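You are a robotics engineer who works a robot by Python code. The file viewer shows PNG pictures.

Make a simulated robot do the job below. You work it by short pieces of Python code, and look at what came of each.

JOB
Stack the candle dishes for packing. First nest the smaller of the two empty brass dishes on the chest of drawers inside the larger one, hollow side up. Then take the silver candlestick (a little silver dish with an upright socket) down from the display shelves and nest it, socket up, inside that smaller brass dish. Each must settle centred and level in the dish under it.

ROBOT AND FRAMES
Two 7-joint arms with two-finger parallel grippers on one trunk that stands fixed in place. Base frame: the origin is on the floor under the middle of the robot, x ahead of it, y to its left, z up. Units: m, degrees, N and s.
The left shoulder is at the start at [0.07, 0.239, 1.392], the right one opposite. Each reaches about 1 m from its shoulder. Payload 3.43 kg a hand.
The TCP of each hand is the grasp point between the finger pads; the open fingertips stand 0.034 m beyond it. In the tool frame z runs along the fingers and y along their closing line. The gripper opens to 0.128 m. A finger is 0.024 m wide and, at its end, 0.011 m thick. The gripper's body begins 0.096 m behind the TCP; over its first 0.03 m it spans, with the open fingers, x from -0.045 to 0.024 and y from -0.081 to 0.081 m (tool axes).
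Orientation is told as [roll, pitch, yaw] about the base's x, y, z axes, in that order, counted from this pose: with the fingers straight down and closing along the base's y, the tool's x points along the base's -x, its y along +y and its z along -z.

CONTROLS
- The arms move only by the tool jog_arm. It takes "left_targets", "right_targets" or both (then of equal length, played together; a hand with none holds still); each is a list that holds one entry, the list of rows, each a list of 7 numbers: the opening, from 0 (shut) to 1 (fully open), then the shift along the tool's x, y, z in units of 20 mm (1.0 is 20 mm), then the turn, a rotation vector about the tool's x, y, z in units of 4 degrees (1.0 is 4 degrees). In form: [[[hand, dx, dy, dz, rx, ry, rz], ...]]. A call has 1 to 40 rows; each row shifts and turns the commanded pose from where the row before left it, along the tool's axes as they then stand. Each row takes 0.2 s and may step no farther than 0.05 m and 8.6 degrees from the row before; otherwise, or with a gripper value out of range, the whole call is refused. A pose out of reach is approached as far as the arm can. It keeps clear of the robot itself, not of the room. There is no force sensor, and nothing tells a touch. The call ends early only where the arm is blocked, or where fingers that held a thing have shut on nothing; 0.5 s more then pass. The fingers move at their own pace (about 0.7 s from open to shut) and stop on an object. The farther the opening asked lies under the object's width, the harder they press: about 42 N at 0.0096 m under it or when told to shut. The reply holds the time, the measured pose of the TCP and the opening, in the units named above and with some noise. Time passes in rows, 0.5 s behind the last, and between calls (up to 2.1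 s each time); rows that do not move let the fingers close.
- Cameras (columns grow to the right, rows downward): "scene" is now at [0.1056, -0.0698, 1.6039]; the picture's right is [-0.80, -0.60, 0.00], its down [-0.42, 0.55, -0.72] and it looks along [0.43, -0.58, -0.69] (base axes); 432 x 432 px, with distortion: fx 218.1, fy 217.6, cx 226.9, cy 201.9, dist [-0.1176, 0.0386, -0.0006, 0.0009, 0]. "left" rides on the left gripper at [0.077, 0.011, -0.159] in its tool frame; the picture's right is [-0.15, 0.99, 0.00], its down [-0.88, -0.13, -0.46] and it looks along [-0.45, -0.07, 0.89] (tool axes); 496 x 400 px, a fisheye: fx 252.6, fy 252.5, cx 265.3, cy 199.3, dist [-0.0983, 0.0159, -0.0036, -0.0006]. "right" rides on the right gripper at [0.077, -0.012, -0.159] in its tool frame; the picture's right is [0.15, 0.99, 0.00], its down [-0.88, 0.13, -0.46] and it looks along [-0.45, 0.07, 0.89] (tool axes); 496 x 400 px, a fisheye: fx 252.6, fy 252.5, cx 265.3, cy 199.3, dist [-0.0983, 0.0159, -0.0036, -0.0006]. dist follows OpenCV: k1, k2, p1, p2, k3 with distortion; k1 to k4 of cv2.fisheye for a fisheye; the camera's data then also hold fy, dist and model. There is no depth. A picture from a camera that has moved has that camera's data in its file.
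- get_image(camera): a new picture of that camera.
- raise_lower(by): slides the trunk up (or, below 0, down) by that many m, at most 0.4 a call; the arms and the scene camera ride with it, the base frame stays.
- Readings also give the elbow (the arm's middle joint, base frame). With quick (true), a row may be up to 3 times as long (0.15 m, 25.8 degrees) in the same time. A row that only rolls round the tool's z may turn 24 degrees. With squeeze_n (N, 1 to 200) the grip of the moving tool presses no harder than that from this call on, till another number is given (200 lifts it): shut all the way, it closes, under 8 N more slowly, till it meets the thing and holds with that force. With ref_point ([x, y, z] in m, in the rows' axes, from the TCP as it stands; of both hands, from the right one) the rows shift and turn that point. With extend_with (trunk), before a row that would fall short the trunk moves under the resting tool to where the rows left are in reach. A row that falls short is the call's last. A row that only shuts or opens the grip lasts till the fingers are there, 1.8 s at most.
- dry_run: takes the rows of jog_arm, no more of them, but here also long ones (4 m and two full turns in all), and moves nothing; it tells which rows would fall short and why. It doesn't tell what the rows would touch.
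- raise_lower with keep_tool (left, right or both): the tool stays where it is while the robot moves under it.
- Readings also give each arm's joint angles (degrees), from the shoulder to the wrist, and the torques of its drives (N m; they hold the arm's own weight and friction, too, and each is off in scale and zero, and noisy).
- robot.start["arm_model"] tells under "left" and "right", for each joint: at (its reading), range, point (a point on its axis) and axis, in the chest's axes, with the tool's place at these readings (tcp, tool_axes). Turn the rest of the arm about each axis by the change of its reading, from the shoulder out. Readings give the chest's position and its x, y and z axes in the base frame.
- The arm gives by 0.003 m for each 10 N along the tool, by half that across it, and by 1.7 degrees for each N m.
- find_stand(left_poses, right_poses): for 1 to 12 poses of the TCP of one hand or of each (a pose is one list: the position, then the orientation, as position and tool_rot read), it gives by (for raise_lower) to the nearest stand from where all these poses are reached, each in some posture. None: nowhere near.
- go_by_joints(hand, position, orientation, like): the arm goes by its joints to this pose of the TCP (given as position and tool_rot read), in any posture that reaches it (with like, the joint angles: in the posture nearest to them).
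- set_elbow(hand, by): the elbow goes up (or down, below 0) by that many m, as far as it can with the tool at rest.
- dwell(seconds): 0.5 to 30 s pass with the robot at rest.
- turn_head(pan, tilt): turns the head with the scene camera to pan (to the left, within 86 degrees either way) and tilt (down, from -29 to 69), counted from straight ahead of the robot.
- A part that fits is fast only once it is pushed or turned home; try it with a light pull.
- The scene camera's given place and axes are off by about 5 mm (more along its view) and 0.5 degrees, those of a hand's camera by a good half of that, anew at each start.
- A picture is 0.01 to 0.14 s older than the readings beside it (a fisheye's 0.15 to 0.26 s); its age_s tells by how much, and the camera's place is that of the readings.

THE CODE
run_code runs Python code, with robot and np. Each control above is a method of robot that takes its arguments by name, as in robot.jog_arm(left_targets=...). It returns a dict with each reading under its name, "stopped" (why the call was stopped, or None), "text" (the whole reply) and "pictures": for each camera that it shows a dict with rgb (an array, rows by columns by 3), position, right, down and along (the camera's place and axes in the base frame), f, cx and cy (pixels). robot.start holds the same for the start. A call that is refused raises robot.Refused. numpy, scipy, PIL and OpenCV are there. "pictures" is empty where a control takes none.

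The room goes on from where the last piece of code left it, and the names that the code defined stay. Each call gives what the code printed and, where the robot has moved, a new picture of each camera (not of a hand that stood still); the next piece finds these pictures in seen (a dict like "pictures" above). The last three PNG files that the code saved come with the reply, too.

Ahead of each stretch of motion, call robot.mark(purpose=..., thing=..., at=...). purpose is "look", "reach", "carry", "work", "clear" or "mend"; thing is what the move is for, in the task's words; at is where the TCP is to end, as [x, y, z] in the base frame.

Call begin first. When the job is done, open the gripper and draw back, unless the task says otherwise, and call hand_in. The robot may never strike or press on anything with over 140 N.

Request:
begin()

```text
The code runs in /workdir/runs/start0.
clock: 0.0
left_position: [0.5227, -0.0125, 1.4539]
left_tool_rot: [0.0, 0.0, 0.1]
left_opening: 0.128
left_joint angles: [122.3, 13.3, -87.7, 89.0, -58.5, 99.5, -100.9]
left_joint torques: [21.87, 1.56, 8.09, -3.46, 0.02, -0.02, -0.13]
left_elbow: [0.426, 0.3065, 1.6204]
right_position: [0.2445, -0.2698, 1.4601]
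right_tool_rot: [0.1, 0.0, 0.0]
right_opening: 0.1281
right_joint angles: [-5.5, 124.3, 60.8, 137.2, -29.2, 92.4, -109.6]
right_joint torques: [7.84, 14.56, 5.08, -8.63, 0.07, -0.14, 0.09]
right_elbow: [0.1122, -0.5784, 1.6529]
trunk travel left (down, up): [-0.872, 0.068]
chest position: [0.0039, -0.0014, 1.3909]
chest axes: [[1.0, 0.0002, -0.0029], [-0.0002, 1.0, 0.0013], [0.0029, -0.0013, 1.0]]
head pan, tilt: [-53.1, 43.8]
at 0 s; pictures: scene, right, left
```

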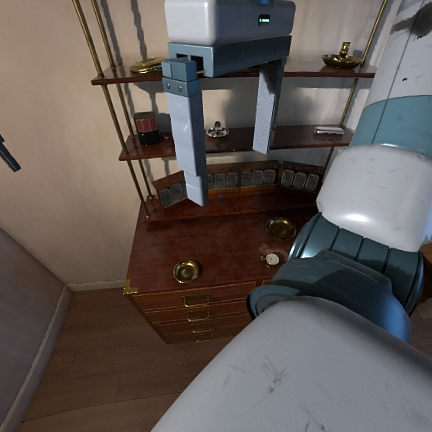

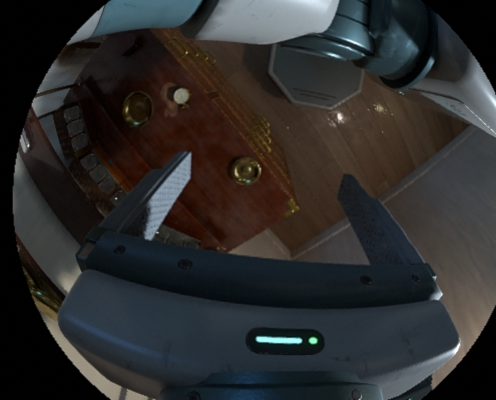

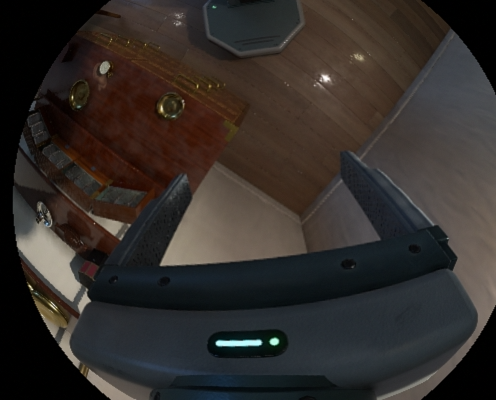

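```python
import cv2, os
from PIL import Image
s=robot.start
for k,v in s.items():
    if k not in('pictures','text'): print(k,v)
for c,p in s['pictures'].items():
    print(c,{k:v for k,v in p.items() if k!='rgb'})
def save(p,name,box=None,sc=3,gamma=1.0):
    im=p['rgb'] if isinstance(p,dict) else p
    if box: im=im[box[1]:box[3],box[0]:box[2]]
    im=(255*(im/255.)**gamma).astype(np.uint8)
    im=cv2.resize(im,None,fx=sc,fy=sc,interpolation=cv2.INTER_CUBIC)
    Image.fromarray(im).save(name)
P0=s['pictures']
save(P0['scene'],'a.png',sc=2.5,gamma=.7);save(P0['right'],'b.png',sc=2.5,gamma=.6);save(P0['left'],'c.png',sc=2.5,gamma=.6)
```

```text
stopped None
clock 0.0
left_position [0.5227, -0.0125, 1.4539]
left_tool_rot [0.0, 0.0, 0.1]
left_opening 0.128
left_joint angles [122.3, 13.3, -87.7, 89.0, -58.5, 99.5, -100.9]
left_joint torques [21.87, 1.56, 8.09, -3.46, 0.02, -0.02, -0.13]
left_elbow [0.426, 0.3065, 1.6204]
right_position [0.2445, -0.2698, 1.4601]
right_tool_rot [0.1, 0.0, 0.0]
right_opening 0.1281
right_joint angles [-5.5, 124.3, 60.8, 137.2, -29.2, 92.4, -109.6]
right_joint torques [7.84, 14.56, 5.08, -8.63, 0.07, -0.14, 0.09]
right_elbow [0.1122, -0.5784, 1.6529]
trunk travel left (down, up) [-0.872, 0.068]
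chest position [0.0039, -0.0014, 1.3909]
chest axes [[1.0, 0.0002, -0.0029], [-0.0002, 1.0, 0.0013], [0.0029, -0.0013, 1.0]]
head pan, tilt [-53.1, 43.8]
arm_model {'left': {'at': [122.28, 13.34, -87.72, 89.03, -58.51, 99.45, -100.9], 'range': [[-66.0, 170.0], [-23.0, 147.0], [-147.0, 147.0], [2.0, 144.0], [-164.0, 164.0], [-115.0, 115.0], [-172.0, 172.0]], 'point': [[0.066, 0.1651, 0.0003], [0.066, 0.2412, 0.0002], [0.1715, 0.271, 0.0673], [0.4234, 0.3087, 0.2289], [0.4703, 0.2125, 0.2639], [0.5131, -0.0091, 0.3022], [0.5134, -0.0092, 0.2472]], 'axis': [[0.0, -1.0, 0.0013], [-0.5364, 0.0011, 0.8439], [-0.8212, -0.2315, -0.5216], [0.5438, -0.0398, -0.8383], [-0.1871, 0.968, -0.1673], [0.9817, 0.1906, 0.0046], [-0.0051, 0.0023, 1.0]], 'slides': [False, False, False, False, False, False, False], 'tcp': [0.5143, -0.0096, 0.0662], 'tool_axes': [[-1.0, -0.0014, -0.0051], [-0.0014, 1.0, -0.0023], [0.0051, -0.0023, -1.0]]}, 'right': {'at': [-5.54, 124.32, 60.83, 137.2, -29.2, 92.39, -109.61], 'range': [[-66.0, 170.0], [-23.0, 147.0], [-147.0, 147.0], [2.0, 144.0], [-164.0, 164.0], [-115.0, 115.0], [-172.0, 172.0]], 'point': [[0.066, -0.1615, 0.0008], [0.066, -0.2377, 0.0009], [0.0728, -0.3437, 0.0731], [0.1067, -0.5751, 0.2637], [0.1574, -0.4803, 0.297], [0.2345, -0.265, 0.307], [0.2348, -0.265, 0.252]], 'axis': [[0.0, -1.0, 0.0013], [-0.9956, 0.0001, 0.0937], [0.0528, -0.8252, 0.5624], [-0.8316, 0.2755, 0.4823], [0.3369, 0.9405, 0.0437], [-0.9413, 0.3374, -0.0058], [0.0061, -0.0001, -1.0]], 'slides': [False, False, False, False, False, False, False], 'tcp': [0.2359, -0.265, 0.071], 'tool_axes': [[-1.0, 0.002, -0.0061], [0.002, 1.0, -0.0001], [0.0061, -0.0001, -1.0]]}}
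scene {'position': array([ 0.1056, -0.0698,  1.6039]), 'right': array([-0.7995, -0.6006,  0.0015]), 'down': array([-0.4176,  0.554 , -0.7202]), 'along': array([ 0.4317, -0.5765, -0.6937]), 'f': 218.1, 'cx': 226.9, 'cy': 201.9, 'fy': 217.6, 'dist': array([-0.1176,  0.0386, -0.0006,  0.0009,  0.    ]), 'model': 'radial', 'age_s': 0.117}
right {'position': array([ 0.167 , -0.2808,  1.6187]), 'right': array([-0.143 ,  0.9897,  0.0027]), 'down': array([0.8809, 0.126 , 0.4562]), 'along': array([ 0.4511,  0.0676, -0.8899]), 'f': 252.6, 'cx': 265.3, 'cy': 199.3, 'fy': 252.5, 'dist': array([-0.0983,  0.0159, -0.0036, -0.0006]), 'model': 'fisheye', 'age_s': 0.195}
left {'position': array([ 4.4600e-01, -5.0000e-04,  1.6147e+00]), 'right': array([0.1446, 0.9895, 0.002 ]), 'down': array([ 0.8803, -0.1295,  0.4562]), 'along': array([ 0.4517, -0.0642, -0.8898]), 'f': 252.6, 'cx': 265.3, 'cy': 199.3, 'fy': 252.5, 'dist': array([-0.0983,  0.0159, -0.0036, -0.0006]), 'model': 'fisheye', 'age_s': 0.244}
at 0 s; pictures: a.png, b.png, c.png
```

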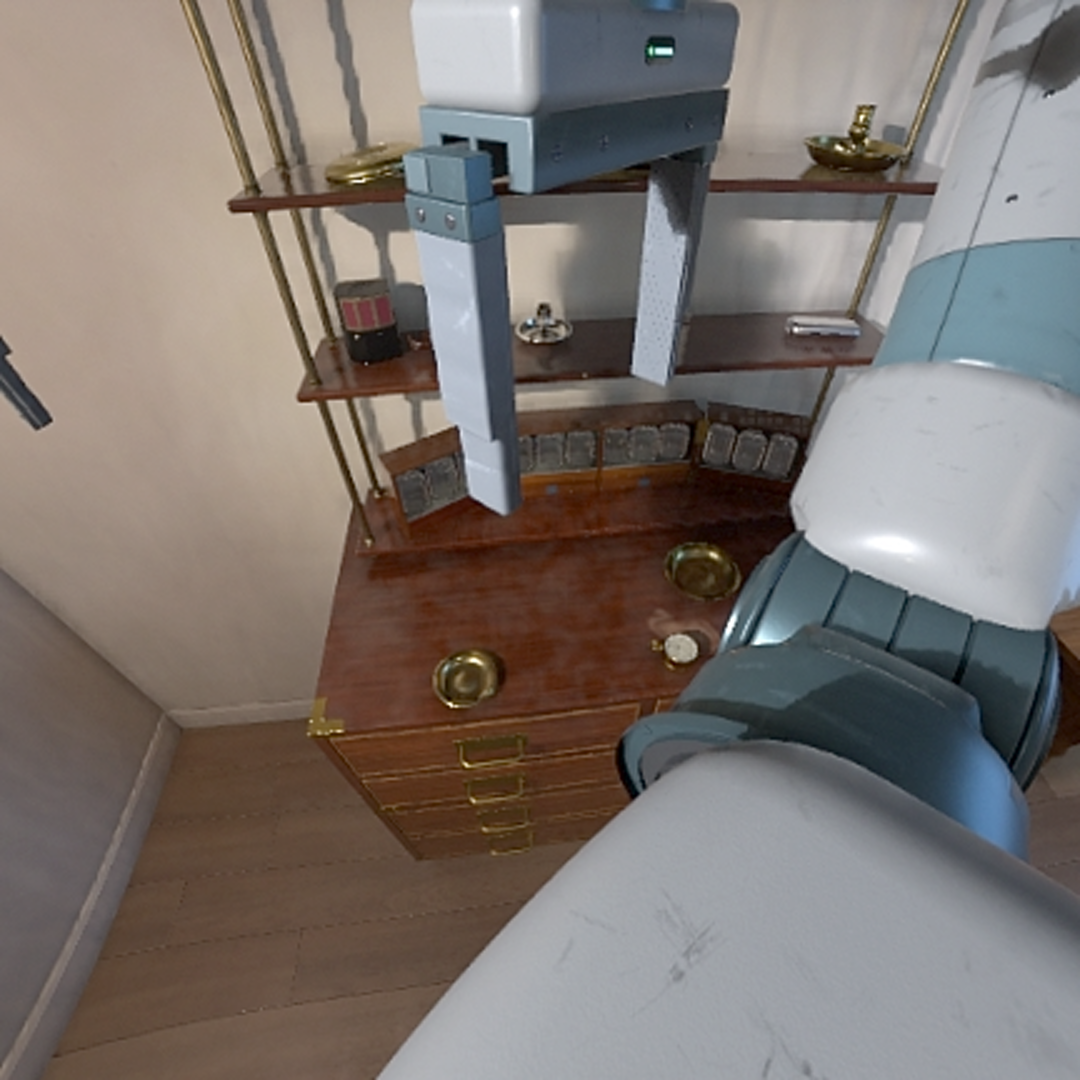

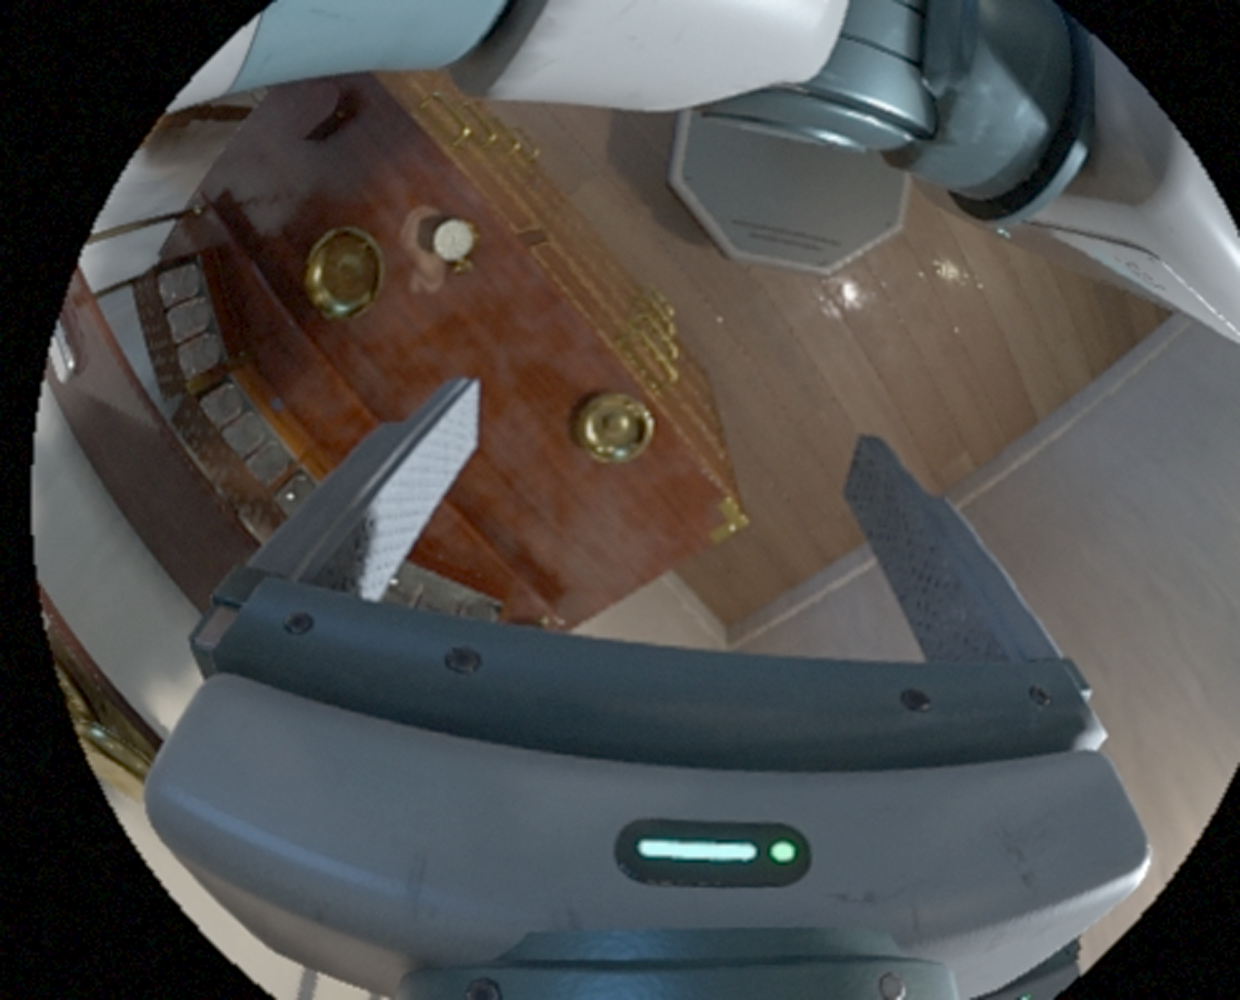

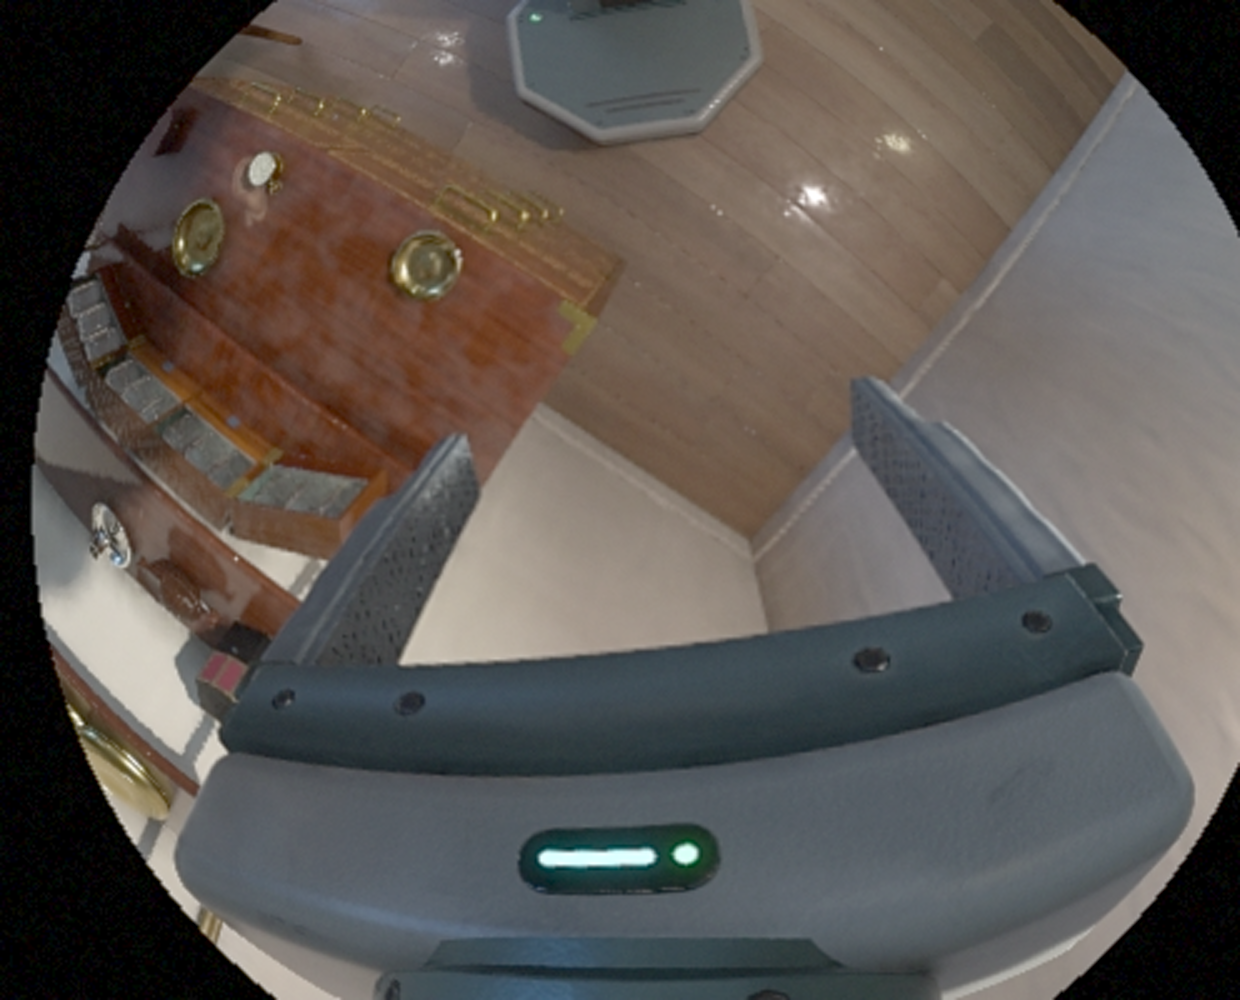

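```python
from scipy.spatial.transform import Rotation as Rot, Slerp
from scipy.optimize import least_squares
def grab(cam,n=6):
    ps=[robot.get_image(camera=cam)['pictures'][cam] for i in range(n)]
    p=dict(ps[-1]); p['rgb']=np.mean([q['rgb'].astype(float) for q in ps],0)
    for k in('position','right','down','along'): p[k]=np.mean([q[k] for q in ps],0)
    return p
def Rc(p):
    M=np.array([p['right'],p['down'],p['along']]).T
    u,_,vt=np.linalg.svd(M); return u@vt
def Kc(p): return np.array([[p['f'],0,p['cx']],[0,p['fy'],p['cy']],[0,0,1.]])
def ray(p,uv):
    uv=np.array(uv,float).reshape(-1,1,2)
    if p['model']=='fisheye':
        x=(uv[:,0,0]-p['cx'])/p['f'];y=(uv[:,0,1]-p['cy'])/p['fy']
        td=np.hypot(x,y);t=td.copy();k=p['dist']
        for i in range(30):
            f=t*(1+k[0]*t**2+k[1]*t**4+k[2]*t**6+k[3]*t**8)-td
            t-=f/(1+3*k[0]*t**2+5*k[1]*t**4+7*k[2]*t**6+9*k[3]*t**8)
        d=np.c_[np.sin(t)*x/(td+1e-12),np.sin(t)*y/(td+1e-12),np.cos(t)]
    else:
        n=cv2.undistortPointsIter(uv,Kc(p),np.array(p['dist']),None,None,(3,100,1e-9))[:,0]
        d=np.c_[n,np.ones(len(n))];d/=np.linalg.norm(d,axis=1)[:,None]
    d=d@Rc(p).T
    return d[0] if len(d)==1 else d
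def proj(p,X):
    X=np.array(X,float).reshape(-1,3);c=(X-p['position'])@Rc(p);k=p['dist']
    if p['model']=='fisheye':
        r=np.hypot(c[:,0],c[:,1]);t=np.arctan2(r,c[:,2])
        td=t*(1+k[0]*t**2+k[1]*t**4+k[2]*t**6+k[3]*t**8)
        x=td*c[:,0]/(r+1e-12);y=td*c[:,1]/(r+1e-12)
    else:
        a=c[:,0]/c[:,2];b=c[:,1]/c[:,2];r2=a*a+b*b;m=1+k[0]*r2+k[1]*r2**2+k[4]*r2**3
        x=a*m+2*k[2]*a*b+k[3]*(r2+2*a*a);y=b*m+k[2]*(r2+2*b*b)+2*k[3]*a*b
    o=np.c_[x*p['f']+p['cx'],y*p['fy']+p['cy']]
    return o[0] if len(o)==1 else o
def tri(obs):
    A=np.zeros((3,3));b=np.zeros(3)
    for p,uv in obs:
        d=ray(p,uv);M=np.eye(3)-np.outer(d,d);A+=M;b+=M@p['position']
    X=np.linalg.solve(A,b)
    return X.round(4),[ (proj(p,X)-uv).round(1) for p,uv in obs]
def onz(p,uv,z):
    d=ray(p,uv)
    if d.ndim==1: return p['position']+d*(z-p['position'][2])/d[2]
    return p['position']+d*((z-p['position'][2])/d[:,2])[:,None]
def crop(p,box,sc=8,gamma=.7,pts=None,grid=10):
    im=p['rgb'][box[1]:box[3],box[0]:box[2]]
    im=(255*np.clip(im/255.,0,1)**gamma).astype(np.uint8)
    im=cv2.resize(im,None,fx=sc,fy=sc,interpolation=cv2.INTER_CUBIC)
    T=lambda u,v:(int(round((u-box[0]+.5)*sc-.5)),int(round((v-box[1]+.5)*sc-.5)))
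    if grid:
        for u in range(-(-box[0]//grid)*grid,box[2],grid):
            x=T(u,0)[0];cv2.line(im,(x,0),(x,8),(0,255,255));cv2.putText(im,str(u),(x-12,20),0,.4,(0,255,255))
        for v in range(-(-box[1]//grid)*grid,box[3],grid):
            y=T(0,v)[1];cv2.line(im,(0,y),(8,y),(0,255,255));cv2.putText(im,str(v),(10,y+4),0,.4,(0,255,255))
    if pts is not None:
        for u,v in np.array(pts).reshape(-1,2): cv2.circle(im,T(u,v),1,(0,255,0),-1)
    return im
def sv(name,*ims):
    h=max(i.shape[0] for i in ims)
    Image.fromarray(np.hstack([np.pad(i,((0,h-i.shape[0]),(0,4),(0,0))) for i in ims])).save(name)
S0,R0,L0=grab('scene'),grab('right'),grab('left')
print('small',tri([(S0,(187,271)),(R0,(245.5,170.5)),(L0,(170.5,105.5))]))
print('large',tri([(S0,(281,228)),(R0,(137.5,109)),(L0,(79,95))]))
print('silver',tri([(S0,(217.5,131)),(L0,(44,214))]))
print('corner',tri([(S0,(123,293.5)),(R0,(299,208.5)),(L0,(238,128))]))
sv('a.png',crop(S0,(165,250,210,295),10),crop(R0,(223,148,268,193),10),crop(L0,(148,83,193,128),10))
sv('b.png',crop(S0,(258,205,303,250),10),crop(R0,(115,86,160,131),10),crop(L0,(57,72,102,117),10))
sv('c.png',crop(S0,(195,108,240,160),14),crop(L0,(22,190,67,242),14))
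```

```text
small (array([ 0.4574, -0.2992,  0.8666]), [array([0.9, 0. ]), array([0.4, 0.7]), array([0.2, 0.1])])
large (array([ 0.2763, -0.6913,  0.8692]), [array([ 0. , -0.1]), array([-0.4,  0.4]), array([ 0.4, -0.5])])
silver (array([ 0.5951, -0.6628,  1.2329]), [array([-0.1,  0.4]), array([-0.3,  0.3])])
corner (array([ 0.5761, -0.0988,  0.8594]), [array([ 2.2, -0.3]), array([0.6, 1.4]), array([ 1. , -0.2])])
at 0 s; pictures: a.png, b.png, c.png
```

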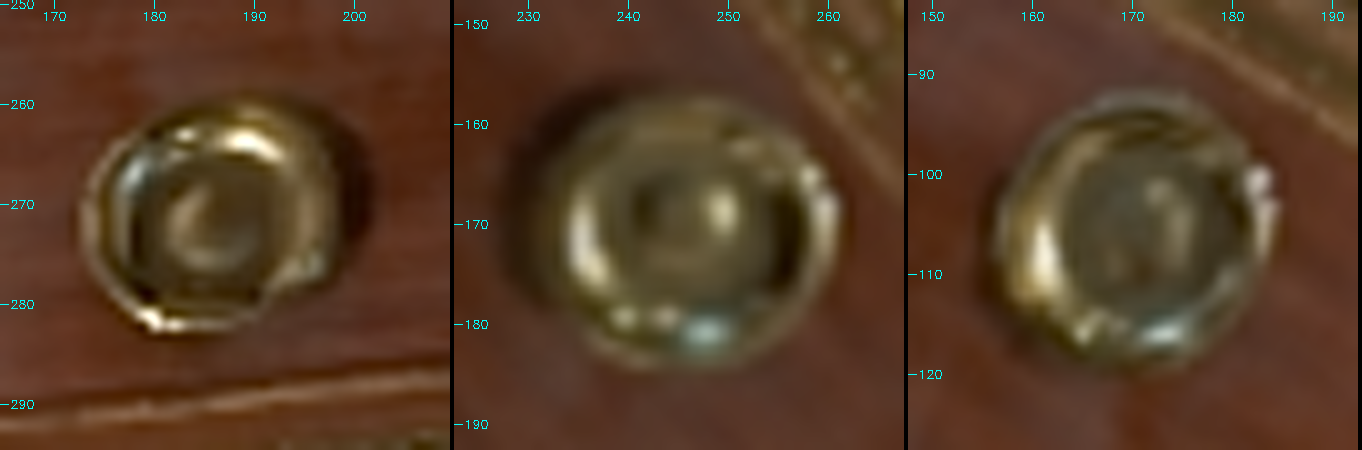

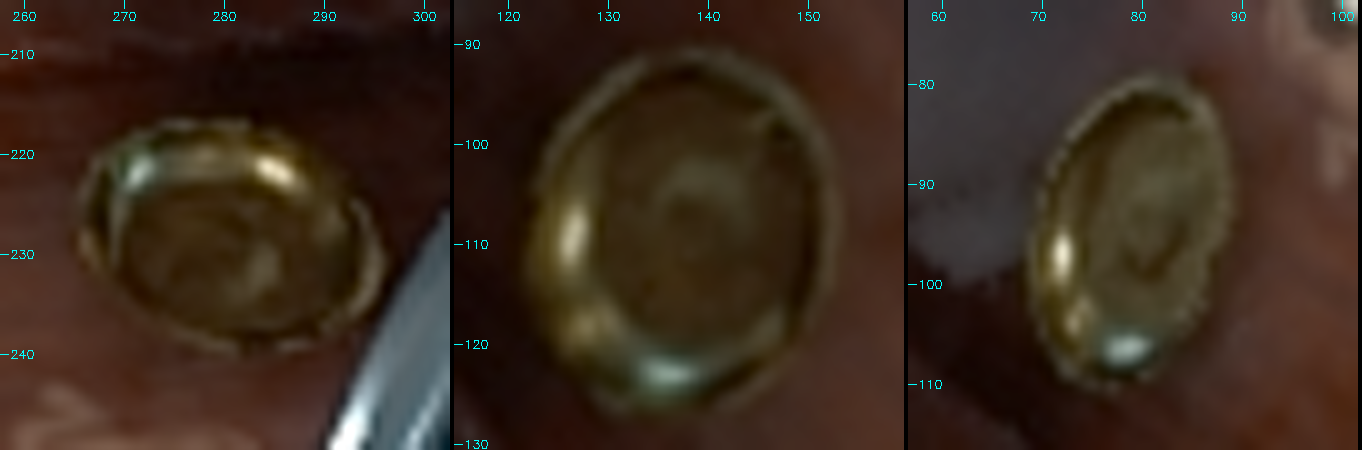

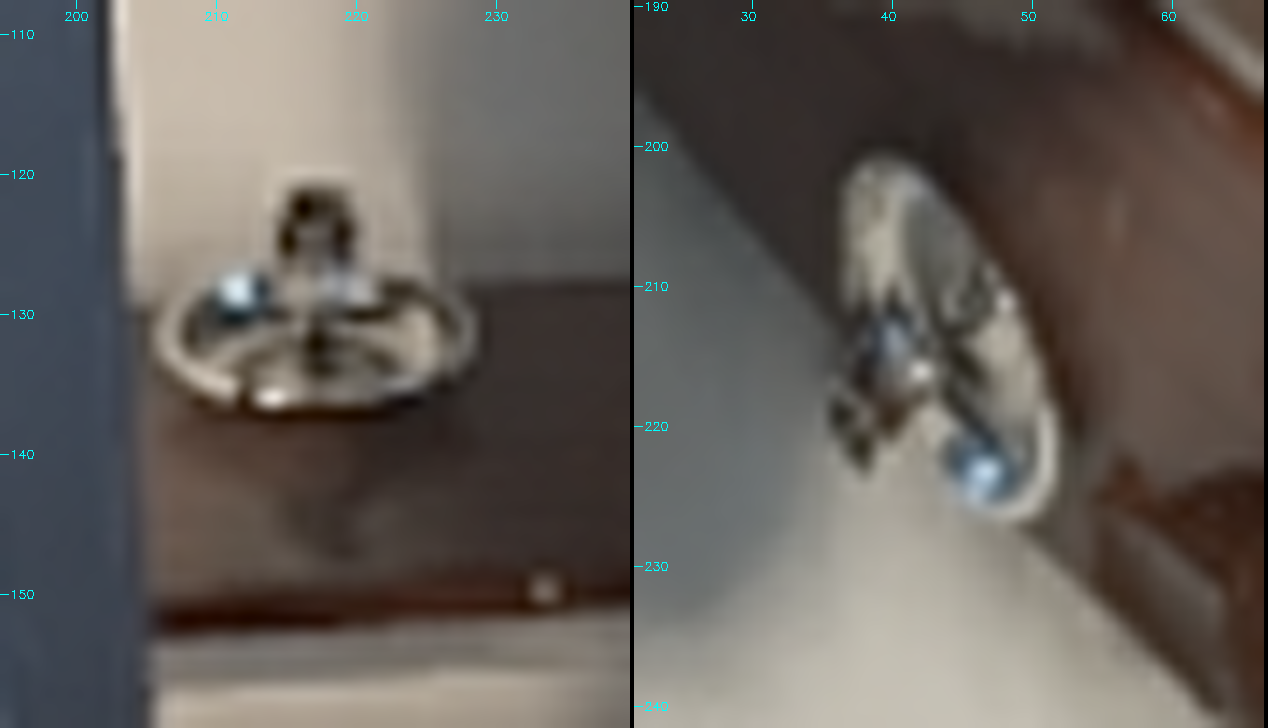

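```python
def circ(c,r,n=60):
    a=np.linspace(0,2*np.pi,n,endpoint=False);return np.array(c)+r*np.c_[np.cos(a),np.sin(a),0*a]
def fitc(obs,x0,fixz=None):
    def res(x):
        o=[];z=x[2] if fixz is None else fixz
        for p,uv in obs:
            C=proj(p,circ([x[0],x[1],z],x[3],720))
            for q in uv:
                i=np.argmin(np.linalg.norm(C-q,axis=1));t=C[(i+1)%720]-C[i-1];t/=np.linalg.norm(t)
                o.append(t[0]*(q[1]-C[i,1])-t[1]*(q[0]-C[i,0]))
        return o
    r=least_squares(res,x0,x_scale=.001,diff_step=None);return r.x.round(4),np.std(r.fun).round(2)
def fromcrop(pts,box,sc,xoff=0): return [((x-xoff+.5)/sc-.5+box[0],(y+.5)/sc-.5+box[1]) for x,y in pts]
sm=fitc([(S0,fromcrop([(80,215),(110,152),(230,97),(310,135),(336,215),(300,295),(200,334),(120,305)],(165,250),10)),
 (R0,fromcrop([(690,93),(790,128),(838,215),(795,325),(690,374),(590,340),(545,230),(590,130)],(223,148),10,454)),
 (L0,fromcrop([(1150,88),(1240,125),(1277,215),(1235,325),(1130,375),(1030,335),(994,245),(1050,130)],(148,83),10,908))],[.457,-.3,.867,.045])
lg=fitc([(S0,fromcrop([(78,215),(110,150),(200,118),(320,155),(383,260),(340,330),(260,353),(130,305)],(258,205),10)),
 (R0,fromcrop([(690,48),(800,100),(842,215),(795,345),(660,420),(560,365),(526,240),(580,105)],(115,86),10,454)),
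 (L0,fromcrop([(1150,73),(1215,110),(1234,190),(1200,310),(1110,391),(1050,355),(1028,255),(1070,125)],(57,72),10,908))],[.276,-.69,.867,.06])
si=fitc([(S0,fromcrop([(157,340),(200,288),(420,280),(477,325),(420,390),(310,413),(205,395)],(195,108),14)),
 (L0,fromcrop([(880,153),(840,210),(860,350),(930,470),(1010,521),(1057,450),(1020,300),(950,200)],(22,190),14,634))],[.595,-.66,1.23,.04])
print(sm,lg,si)
print('socket top',tri([(S0,fromcrop([(316,195)],(195,108),14)[0]),(L0,fromcrop([(848,432)],(22,190),14,634)[0])]))
sv('a.png',crop(S0,(80,30,240,230),6))
sv('b.png',crop(L0,(10,120,170,350),5))
sv('c.png',crop(S0,(220,30,400,290),5))
```

```text
(array([ 0.4575, -0.2968,  0.8736,  0.0478]), np.float64(0.9)) (array([ 0.2754, -0.6888,  0.8769,  0.065 ]), np.float64(0.45)) (array([ 0.5934, -0.6595,  1.2347,  0.0433]), np.float64(0.16))
socket top (array([ 0.5927, -0.6594,  1.2733]), [array([-0. ,  0.2]), array([-0.2,  0.1])])
at 0 s; pictures: a.png, b.png, c.png
```

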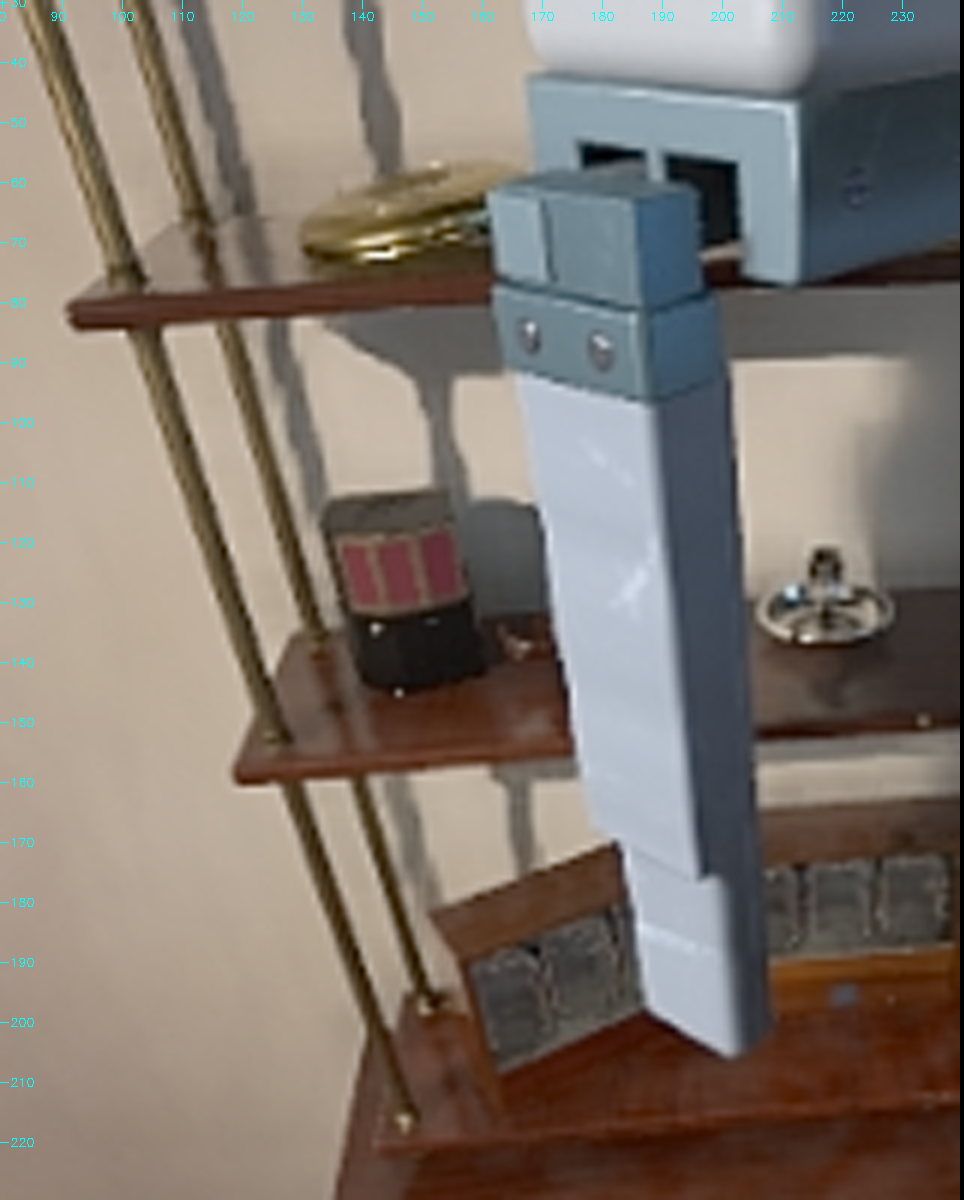

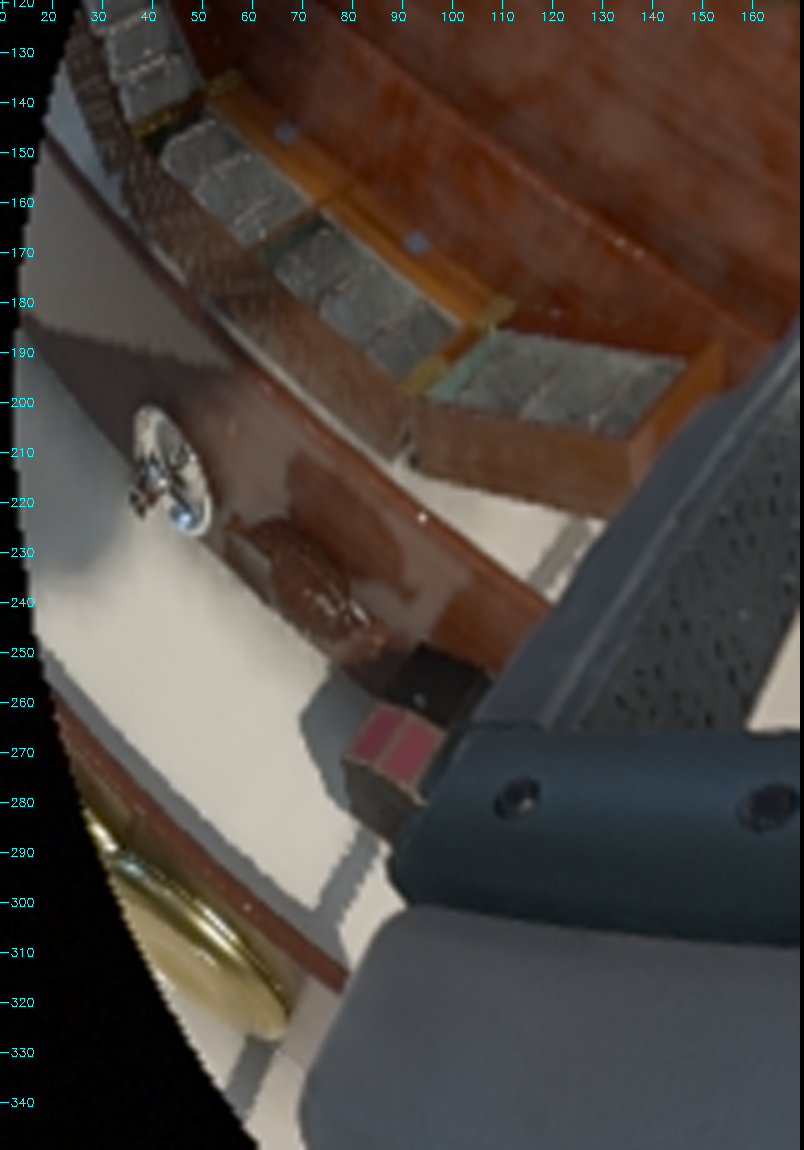

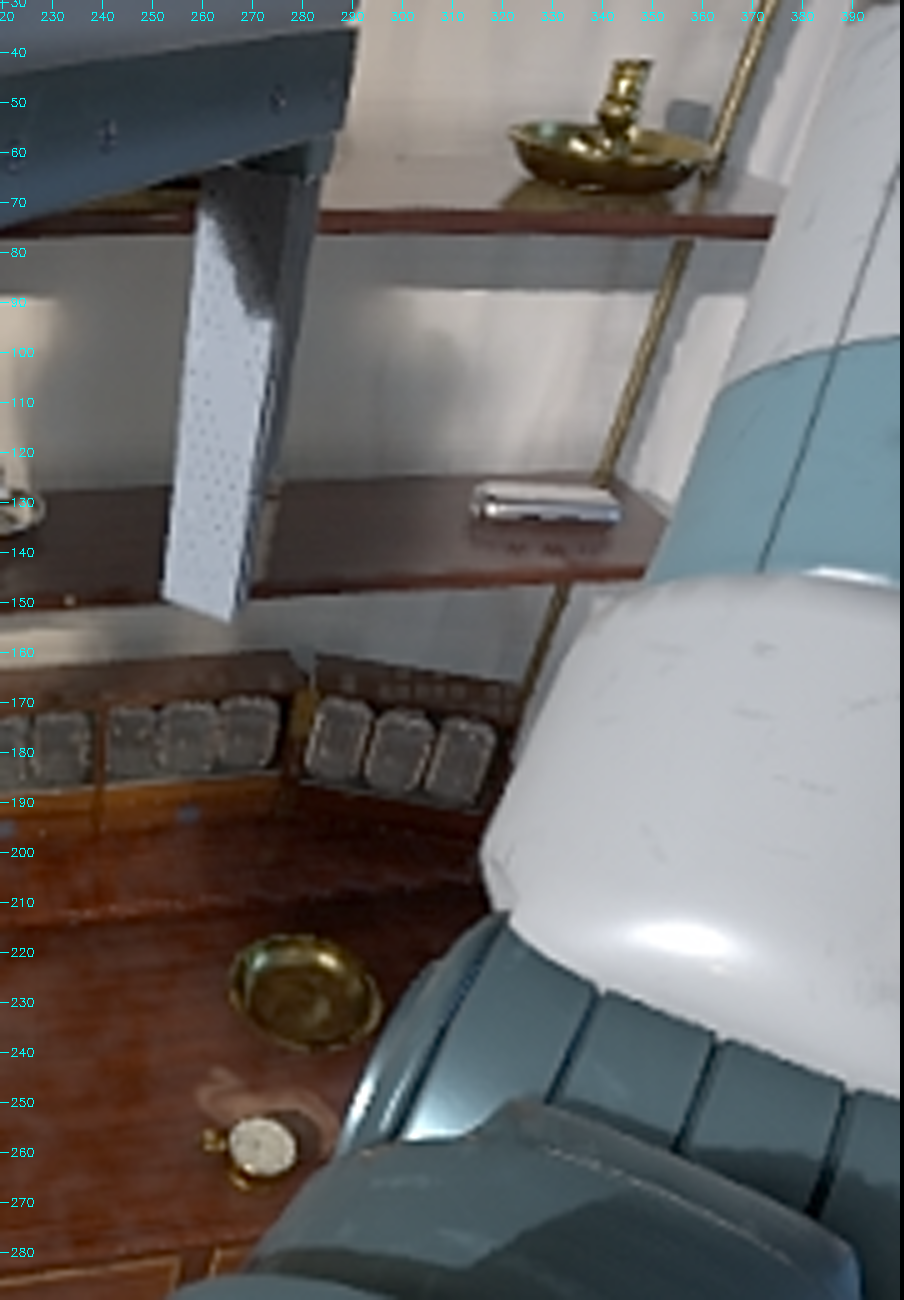

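```python
def ortho(p,z,xr,yr,res=.002,gamma=.6,step=.1):
    xs=np.arange(xr[1],xr[0],-res);ys=np.arange(yr[1],yr[0],-res)
    X,Y=np.meshgrid(xs,ys,indexing='ij');uv=proj(p,np.c_[X.ravel(),Y.ravel(),np.full(X.size,z)]).astype(np.float32)
    im=cv2.remap(p['rgb'].astype(np.float32),uv[:,0].reshape(X.shape),uv[:,1].reshape(X.shape),cv2.INTER_CUBIC)
    im=(255*np.clip(im/255,0,1)**gamma).astype(np.uint8)
    for x in np.arange(np.ceil(xr[0]/step),xr[1]/step)*step:
        r=int(round((xr[1]-x)/res));cv2.putText(im,'%.2f'%x,(0,r),0,.35,(0,255,255))
        for y in np.arange(np.ceil(yr[0]/step),yr[1]/step)*step:
            c=int(round((yr[1]-y)/res));cv2.circle(im,(c,r),1,(0,255,255),-1);cv2.putText(im,'%.2f'%y,(c-15,10),0,.35,(0,255,255))
    return im
sv('a.png',*[ortho(p,.855,(-.2,1.),(-1.2,0),.0025) for p in(S0,R0,L0)])
def fitline(obs,x0):
    # horizontal line: n(th).xy = d at height z
    def res(x):
        o=[]
        for p,uvs in obs:
            n=np.array([np.cos(x[0]),np.sin(x[0]),0]);t=np.array([-n[1],n[0],0]);P=n*x[1]+[0,0,x[2]]
            N=np.cross(t,P-p['position']);N/=np.linalg.norm(N)
            o+=list(np.atleast_2d(ray(p,uvs))@N*p['f'])
        return o
    r=least_squares(res,x0);return np.degrees(r.x[0]).round(1),r.x[1:].round(4),np.std(r.fun).round(2)
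print('mid shelf front top',fitline([(S0,[(120,157),(170,154),(210,151),(300,145.5),(345,143)]),(L0,[(20,147),(40,174),(94,223),(118,241)])],[-.85,.78,1.22]))
print('mid shelf back top',fitline([(S0,[(165,132),(205,129),(235,127.5),(300,125),(335,124)]),(L0,[(20,190),(34,207),(52,228),(62,239)])],[-.85,.9,1.22]))
print('top shelf front bottom',fitline([(S0,[(93,84.5),(150,81),(230,76.8),(300,76),(370,77.5)]),(L0,[(21,256),(40,279),(60,298),(78,313)])],[-.85,.78,1.45]))
print('low shelf front',fitline([(S0,[(150,220.5),(200,216),(237,213),(290,209)]),(L0,[(100,142),(135,168),(160,187)])],[-.85,.78,.9]))
print('chest front',fitline([(S0,[(140,293),(170,290),(210,286),(255,280)]),(L0,[(100,42),(175,85),(220,119)]),(R0,[(165,46),(254,149),(280,185)])],[-.85,.45,.86]))
print('watch',tri([(S0,(272,258.5)),(R0,(181,96)),(L0,(104.5,67.5))]))
print('pig', onz(L0,(56,224),1.24),onz(L0,(86,247),1.24))
sv('b.png',*[ortho(p,1.218,(0,1.),(-1.2,-.2),.0015) for p in(S0,L0)])
```

```text
mid shelf front top (np.float64(-45.5), array([0.7632, 1.2271]), np.float64(0.59))
mid shelf back top (np.float64(-46.5), array([0.8961, 1.2426]), np.float64(0.44))
top shelf front bottom (np.float64(-46.9), array([0.7359, 1.4599]), np.float64(0.3))
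low shelf front (np.float64(-46.5), array([0.7835, 0.8879]), np.float64(0.31))
chest front (np.float64(-45.8), array([0.4806, 0.8354]), np.float64(1.23))
watch (array([ 0.2308, -0.5263,  0.8827]), [array([ 0.5, -0.3]), array([0.1, 0.4]), array([ 0.4, -0.2])])
pig [ 0.628113  -0.5985459  1.24     ] [ 0.7051361  -0.50087885  1.24      ]
at 0 s; pictures: a.png, b.png
```

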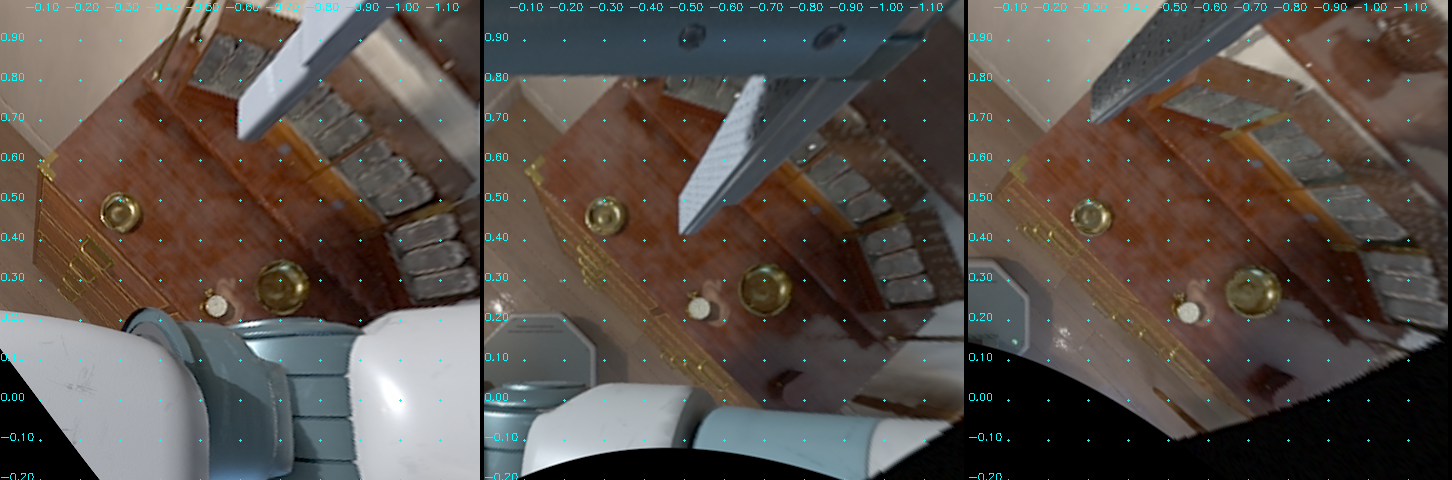

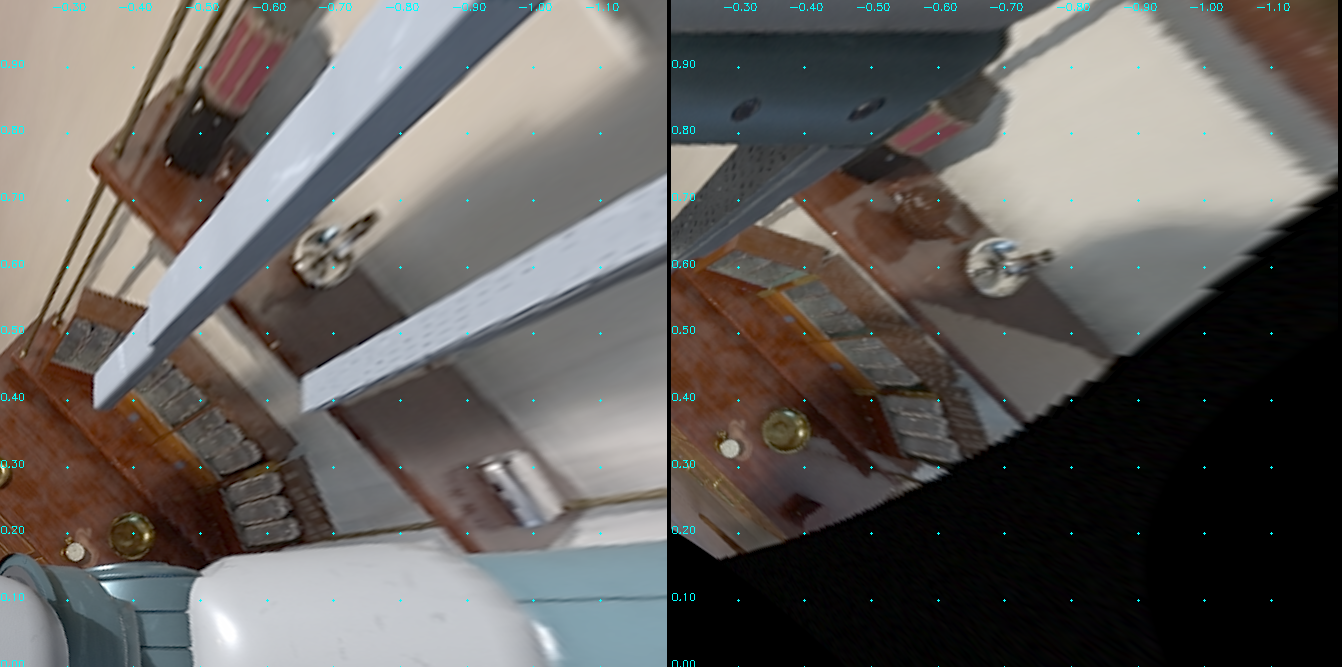

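```python
RB=np.diag([-1.,1,-1])
def Rm(rpy): return Rot.from_euler('xyz',rpy,degrees=True).as_matrix()@RB
def rpy(R): return Rot.from_matrix(R@RB).as_euler('xyz',degrees=True)
N=np.array([np.cos(np.radians(-46)),np.sin(np.radians(-46)),0]);T=np.array([-N[1],N[0],0]);Z=np.array([0,0,1.])
last=robot.start
def cur(): return np.array(last['right_position']),Rm(last['right_tool_rot'])
def torows(poses,p,R):
    rows=[]
    for q,Q,g in poses:
        rows.append([float(g)]+list(map(float,R.T@(q-p)/.02))+list(map(float,np.degrees(Rot.from_matrix(R.T@Q).as_rotvec())/4)));p,R=q,Q
    return rows
def path(way,g0,start=None,v=.04,w=7.,blend=.03,nmin=3):
    # way: list of (pos,R,g); rounded corners, eased timing
    p,R=start or cur();W=[(p,R,g0)]+[(np.array(a,float),b,c) for a,b,c in way]
    L=[max(np.linalg.norm(b[0]-a[0])/v,np.degrees(Rot.from_matrix(a[1].T@b[1]).magnitude())/w,1e-3) for a,b in zip(W,W[1:])]
    S=np.r_[0,np.cumsum(L)];sl=Slerp(S,Rot.from_matrix([a[1] for a in W]));PP=np.array([a[0] for a in W])
    n=max(nmin,int(np.ceil(S[-1]))+2)
    vel=np.minimum(1,np.minimum(np.arange(1,n+1),np.arange(n,0,-1))/3.);ss=np.cumsum(vel)/vel.sum()*S[-1]
    out=[]
    for s_ in ss:
        s_=min(s_,S[-1]);h=min(blend/v,s_,S[-1]-s_);u=np.clip(np.linspace(s_-h,s_+h,21),0,S[-1])
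        out.append((np.array([np.interp(u,S,PP[:,i]).mean() for i in range(3)]),sl(u).mean().as_matrix(),np.interp(s_,S,[a[2] for a in W])))
    return out
def show(r):
    print('stopped:',r['stopped'],{k:r[k] for k in r if k.startswith('right') or k in('clock','chest position')})
def run(poses,start=None,**kw):
    global last
    last=robot.jog_arm(right_targets=[torows(poses,*(start or cur()))],**kw);show(last)
    print('err',((np.array(last['right_position'])-poses[-1][0])*1000).round(1));return last
def dry(way,start=None): print(robot.dry_run(right_targets=[torows([(np.array(a,float),b,c) for a,b,c in way],*(start or cur()))])['text'])
cs=np.array([.4575,-.297,.873]);cl=np.array([.2754,-.689,.877]);cc=np.array([.593,-.6595,1.262])
Rv=Rm([0,0,-46]);Rt=Rm([0,-55,-46]);print(Rt)
dry([(cs+Z*.12,Rv,1),(cs+Z*.03,Rv,1),(cs+Z*.1,Rv,1),(cl+Z*.1,Rv,1),(cl+Z*.03,Rv,1),(cl+Z*.12-N*.03,Rv,1),(cc-N*.22+Z*.03,Rt,1),(cc,Rt,1),(cc-N*.22+Z*.03,Rt,1),(cl+Z*.12,Rt,1),(cl+Z*.04,Rt,1)])
```

```text
[[-0.39843967  0.7193398   0.56903082]
 [ 0.41259636  0.69465837 -0.58924867]
 [-0.81915204  0.         -0.57357644]]
right hand would fall short: row 1, 2, 3, 4, 7, 8, 9, 10, 11 (row 1: joint 4 at its end (1 is at the shoulder); short by 0.43 m and 39.0 degrees; another posture of the arm reaches the last pose; with extend_with the robot looks for a place from which the rows are in reach)
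at 0 s; pictures: scene
```

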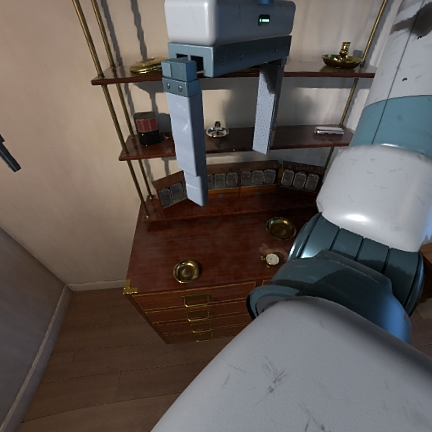

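```python
AM=robot.start['arm_model']['right']
def fk(q,chest=None):
    r=chest or last;C=np.array(r['chest position']);CA=np.array(r['chest axes']).T
    R=np.eye(3);t=np.zeros(3);pts=[]
    for i in range(7):
        a=np.array(AM['axis'][i]);a/=np.linalg.norm(a);P=np.array(AM['point'][i]);pts.append(R@P+t)
        Q=Rot.from_rotvec(a*np.radians(q[i]-AM['at'][i])).as_matrix();t=t+R@(P-Q@P);R=R@Q
    return C+CA@(R@np.array(AM['tcp'])+t),CA@R@np.array(AM['tool_axes']).T,C+np.array(pts)@CA.T
print(fk(last['right_joint angles']))
w1=[((.42,-.31,1.36),Rm([0,0,-15]),1),(cs+Z*.12,Rv,1)]
dry(w1+[(cs+Z*.03,Rv,1),(cs+Z*.1,Rv,1),(cl+Z*.1,Rv,1),(cl+Z*.03,Rv,1),(cl+Z*.12-N*.03,Rv,1),(cc-N*.22+Z*.03,Rt,1),(cc,Rt,1),(cc-N*.22+Z*.03,Rt,1),(cl+Z*.12,Rt,1),(cl+Z*.04,Rt,1)])
lo,hi=np.array(AM['range']).T
def iks(p,R,n=40,dz=0):
    out=[];rng=np.random.default_rng(0)
    for i in range(n):
        def res(q):
            a,b,_=fk(q);return np.r_[(a+Z*dz-p)*10,Rot.from_matrix(b.T@R).as_rotvec()]
        r=least_squares(res,rng.uniform(lo,hi),bounds=(lo,hi),max_nfev=80)
        if r.cost<1e-6: out.append(np.r_[r.x.round(0),(fk(r.x)[2][3]+Z*dz).round(2)])
    return np.array(sorted(out,key=lambda a:a[-1]))
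np.set_printoptions(suppress=True,linewidth=160)
for nm,p,R in(('small',cs+Z*.03,Rv),('large',cl+Z*.03,Rv),('silver',cc,Rt),('place',cl+Z*.04,Rt)):
    print(nm);print(iks(p,R,14))
```

```text
(array([ 0.24001757, -0.26656177,  1.46090772]), array([[-1.00001638,  0.0023018 ,  0.00340712],
       [ 0.00231081,  0.9999993 ,  0.00135495],
       [-0.00340354,  0.00135001, -1.00001694]]), array([[ 0.06993462, -0.16288784,  1.39129865],
       [ 0.06995015, -0.23908797,  1.39129959],
       [ 0.07692689, -0.34520574,  1.46331008],
       [ 0.11129957, -0.5769187 ,  1.65344616],
       [ 0.16209935, -0.4821791 ,  1.6867661 ],
       [ 0.23925308, -0.26690515,  1.69691158],
       [ 0.23940498, -0.26682512,  1.64191075]]))
right hand would fall short: row 3, 4, 8, 9, 10, 11, 12 (row 3: joint 1, 2 at its end (1 is at the shoulder); short by 0.078 m and 0.0 degrees; another posture of the arm reaches the last pose; with extend_with the robot looks for a place from which the rows are in reach)
small
[[  29.     50.    -52.    116.     53.    -93.     99.      0.23   -0.55    1.14]
 [  41.     54.    -69.    116.   -123.     84.    -75.      0.26   -0.57    1.19]
 [  73.     54.   -111.    116.   -117.     64.    -63.      0.33   -0.57    1.3 ]
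 [  87.     49.   -131.    116.     65.    -53.    123.      0.37   -0.54    1.35]
 [  86.     49.   -130.    116.     65.    -54.    123.      0.37   -0.55    1.35]
 [  89.     47.   -134.    116.     65.    -51.    124.      0.38   -0.54    1.36]]
large
[[ -46.     63.     30.     98.   -112.     74.   -140.     -0.04   -0.63    1.24]
 [  11.     97.    -65.     98.     90.    -35.     49.      0.08   -0.67    1.42]
 [ -15.    100.    -45.     98.    -86.     30.   -131.      0.11   -0.67    1.43]
 [ 153.     77.    143.     98.     98.    -25.     48.      0.13   -0.66    1.45]
 [ 113.     52.    147.     98.   -112.    -15.    -79.      0.31   -0.59    1.46]
 [ 114.     53.    147.     98.   -114.    -15.    -78.      0.3    -0.59    1.47]
 [ -57.    119.    -30.     98.      9.      7.    152.      0.25   -0.62    1.47]
 [ -55.    117.    -30.     98.    164.     -7.     -5.      0.24   -0.63    1.47]
 [ -56.    118.    -30.     98.    -10.      7.    170.      0.24   -0.63    1.47]]
silver
[[  26.     54.      5.    114.     17.    -99.     44.      0.21   -0.59    1.18]
 [  33.     76.    -21.    114.   -149.     88.   -111.      0.16   -0.65    1.31]
 [  77.     83.    -75.    114.   -144.     80.   -100.      0.15   -0.66    1.38]
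 [  90.     83.    -89.    114.     36.    -79.     81.      0.15   -0.66    1.39]
 [ 114.     83.   -116.    114.     37.    -77.     84.      0.15   -0.66    1.41]
 [ -26.    110.     11.    114.   -139.     65.    -80.      0.16   -0.64    1.51]
 [ 122.     -2.    124.    114.    149.     38.     69.      0.44   -0.25    1.6 ]]
place
[[  -6.     -4.     72.    116.     28.    -61.    -27.      0.04   -0.24    0.96]
 [ -18.      2.     60.    116.   -155.     53.    172.     -0.05   -0.28    0.98]
 [  53.     10.    131.    116.     12.    -91.   -101.      0.39   -0.34    1.12]
 [  67.     91.   -145.    116.    152.     69.    -29.      0.07   -0.67    1.36]
 [  35.     90.   -113.    116.    -28.    -69.    152.      0.07   -0.67    1.36]
 [ 163.     89.    119.    116.    -28.    -70.    152.      0.08   -0.67    1.36]]
at 0 s; pictures: scene
```

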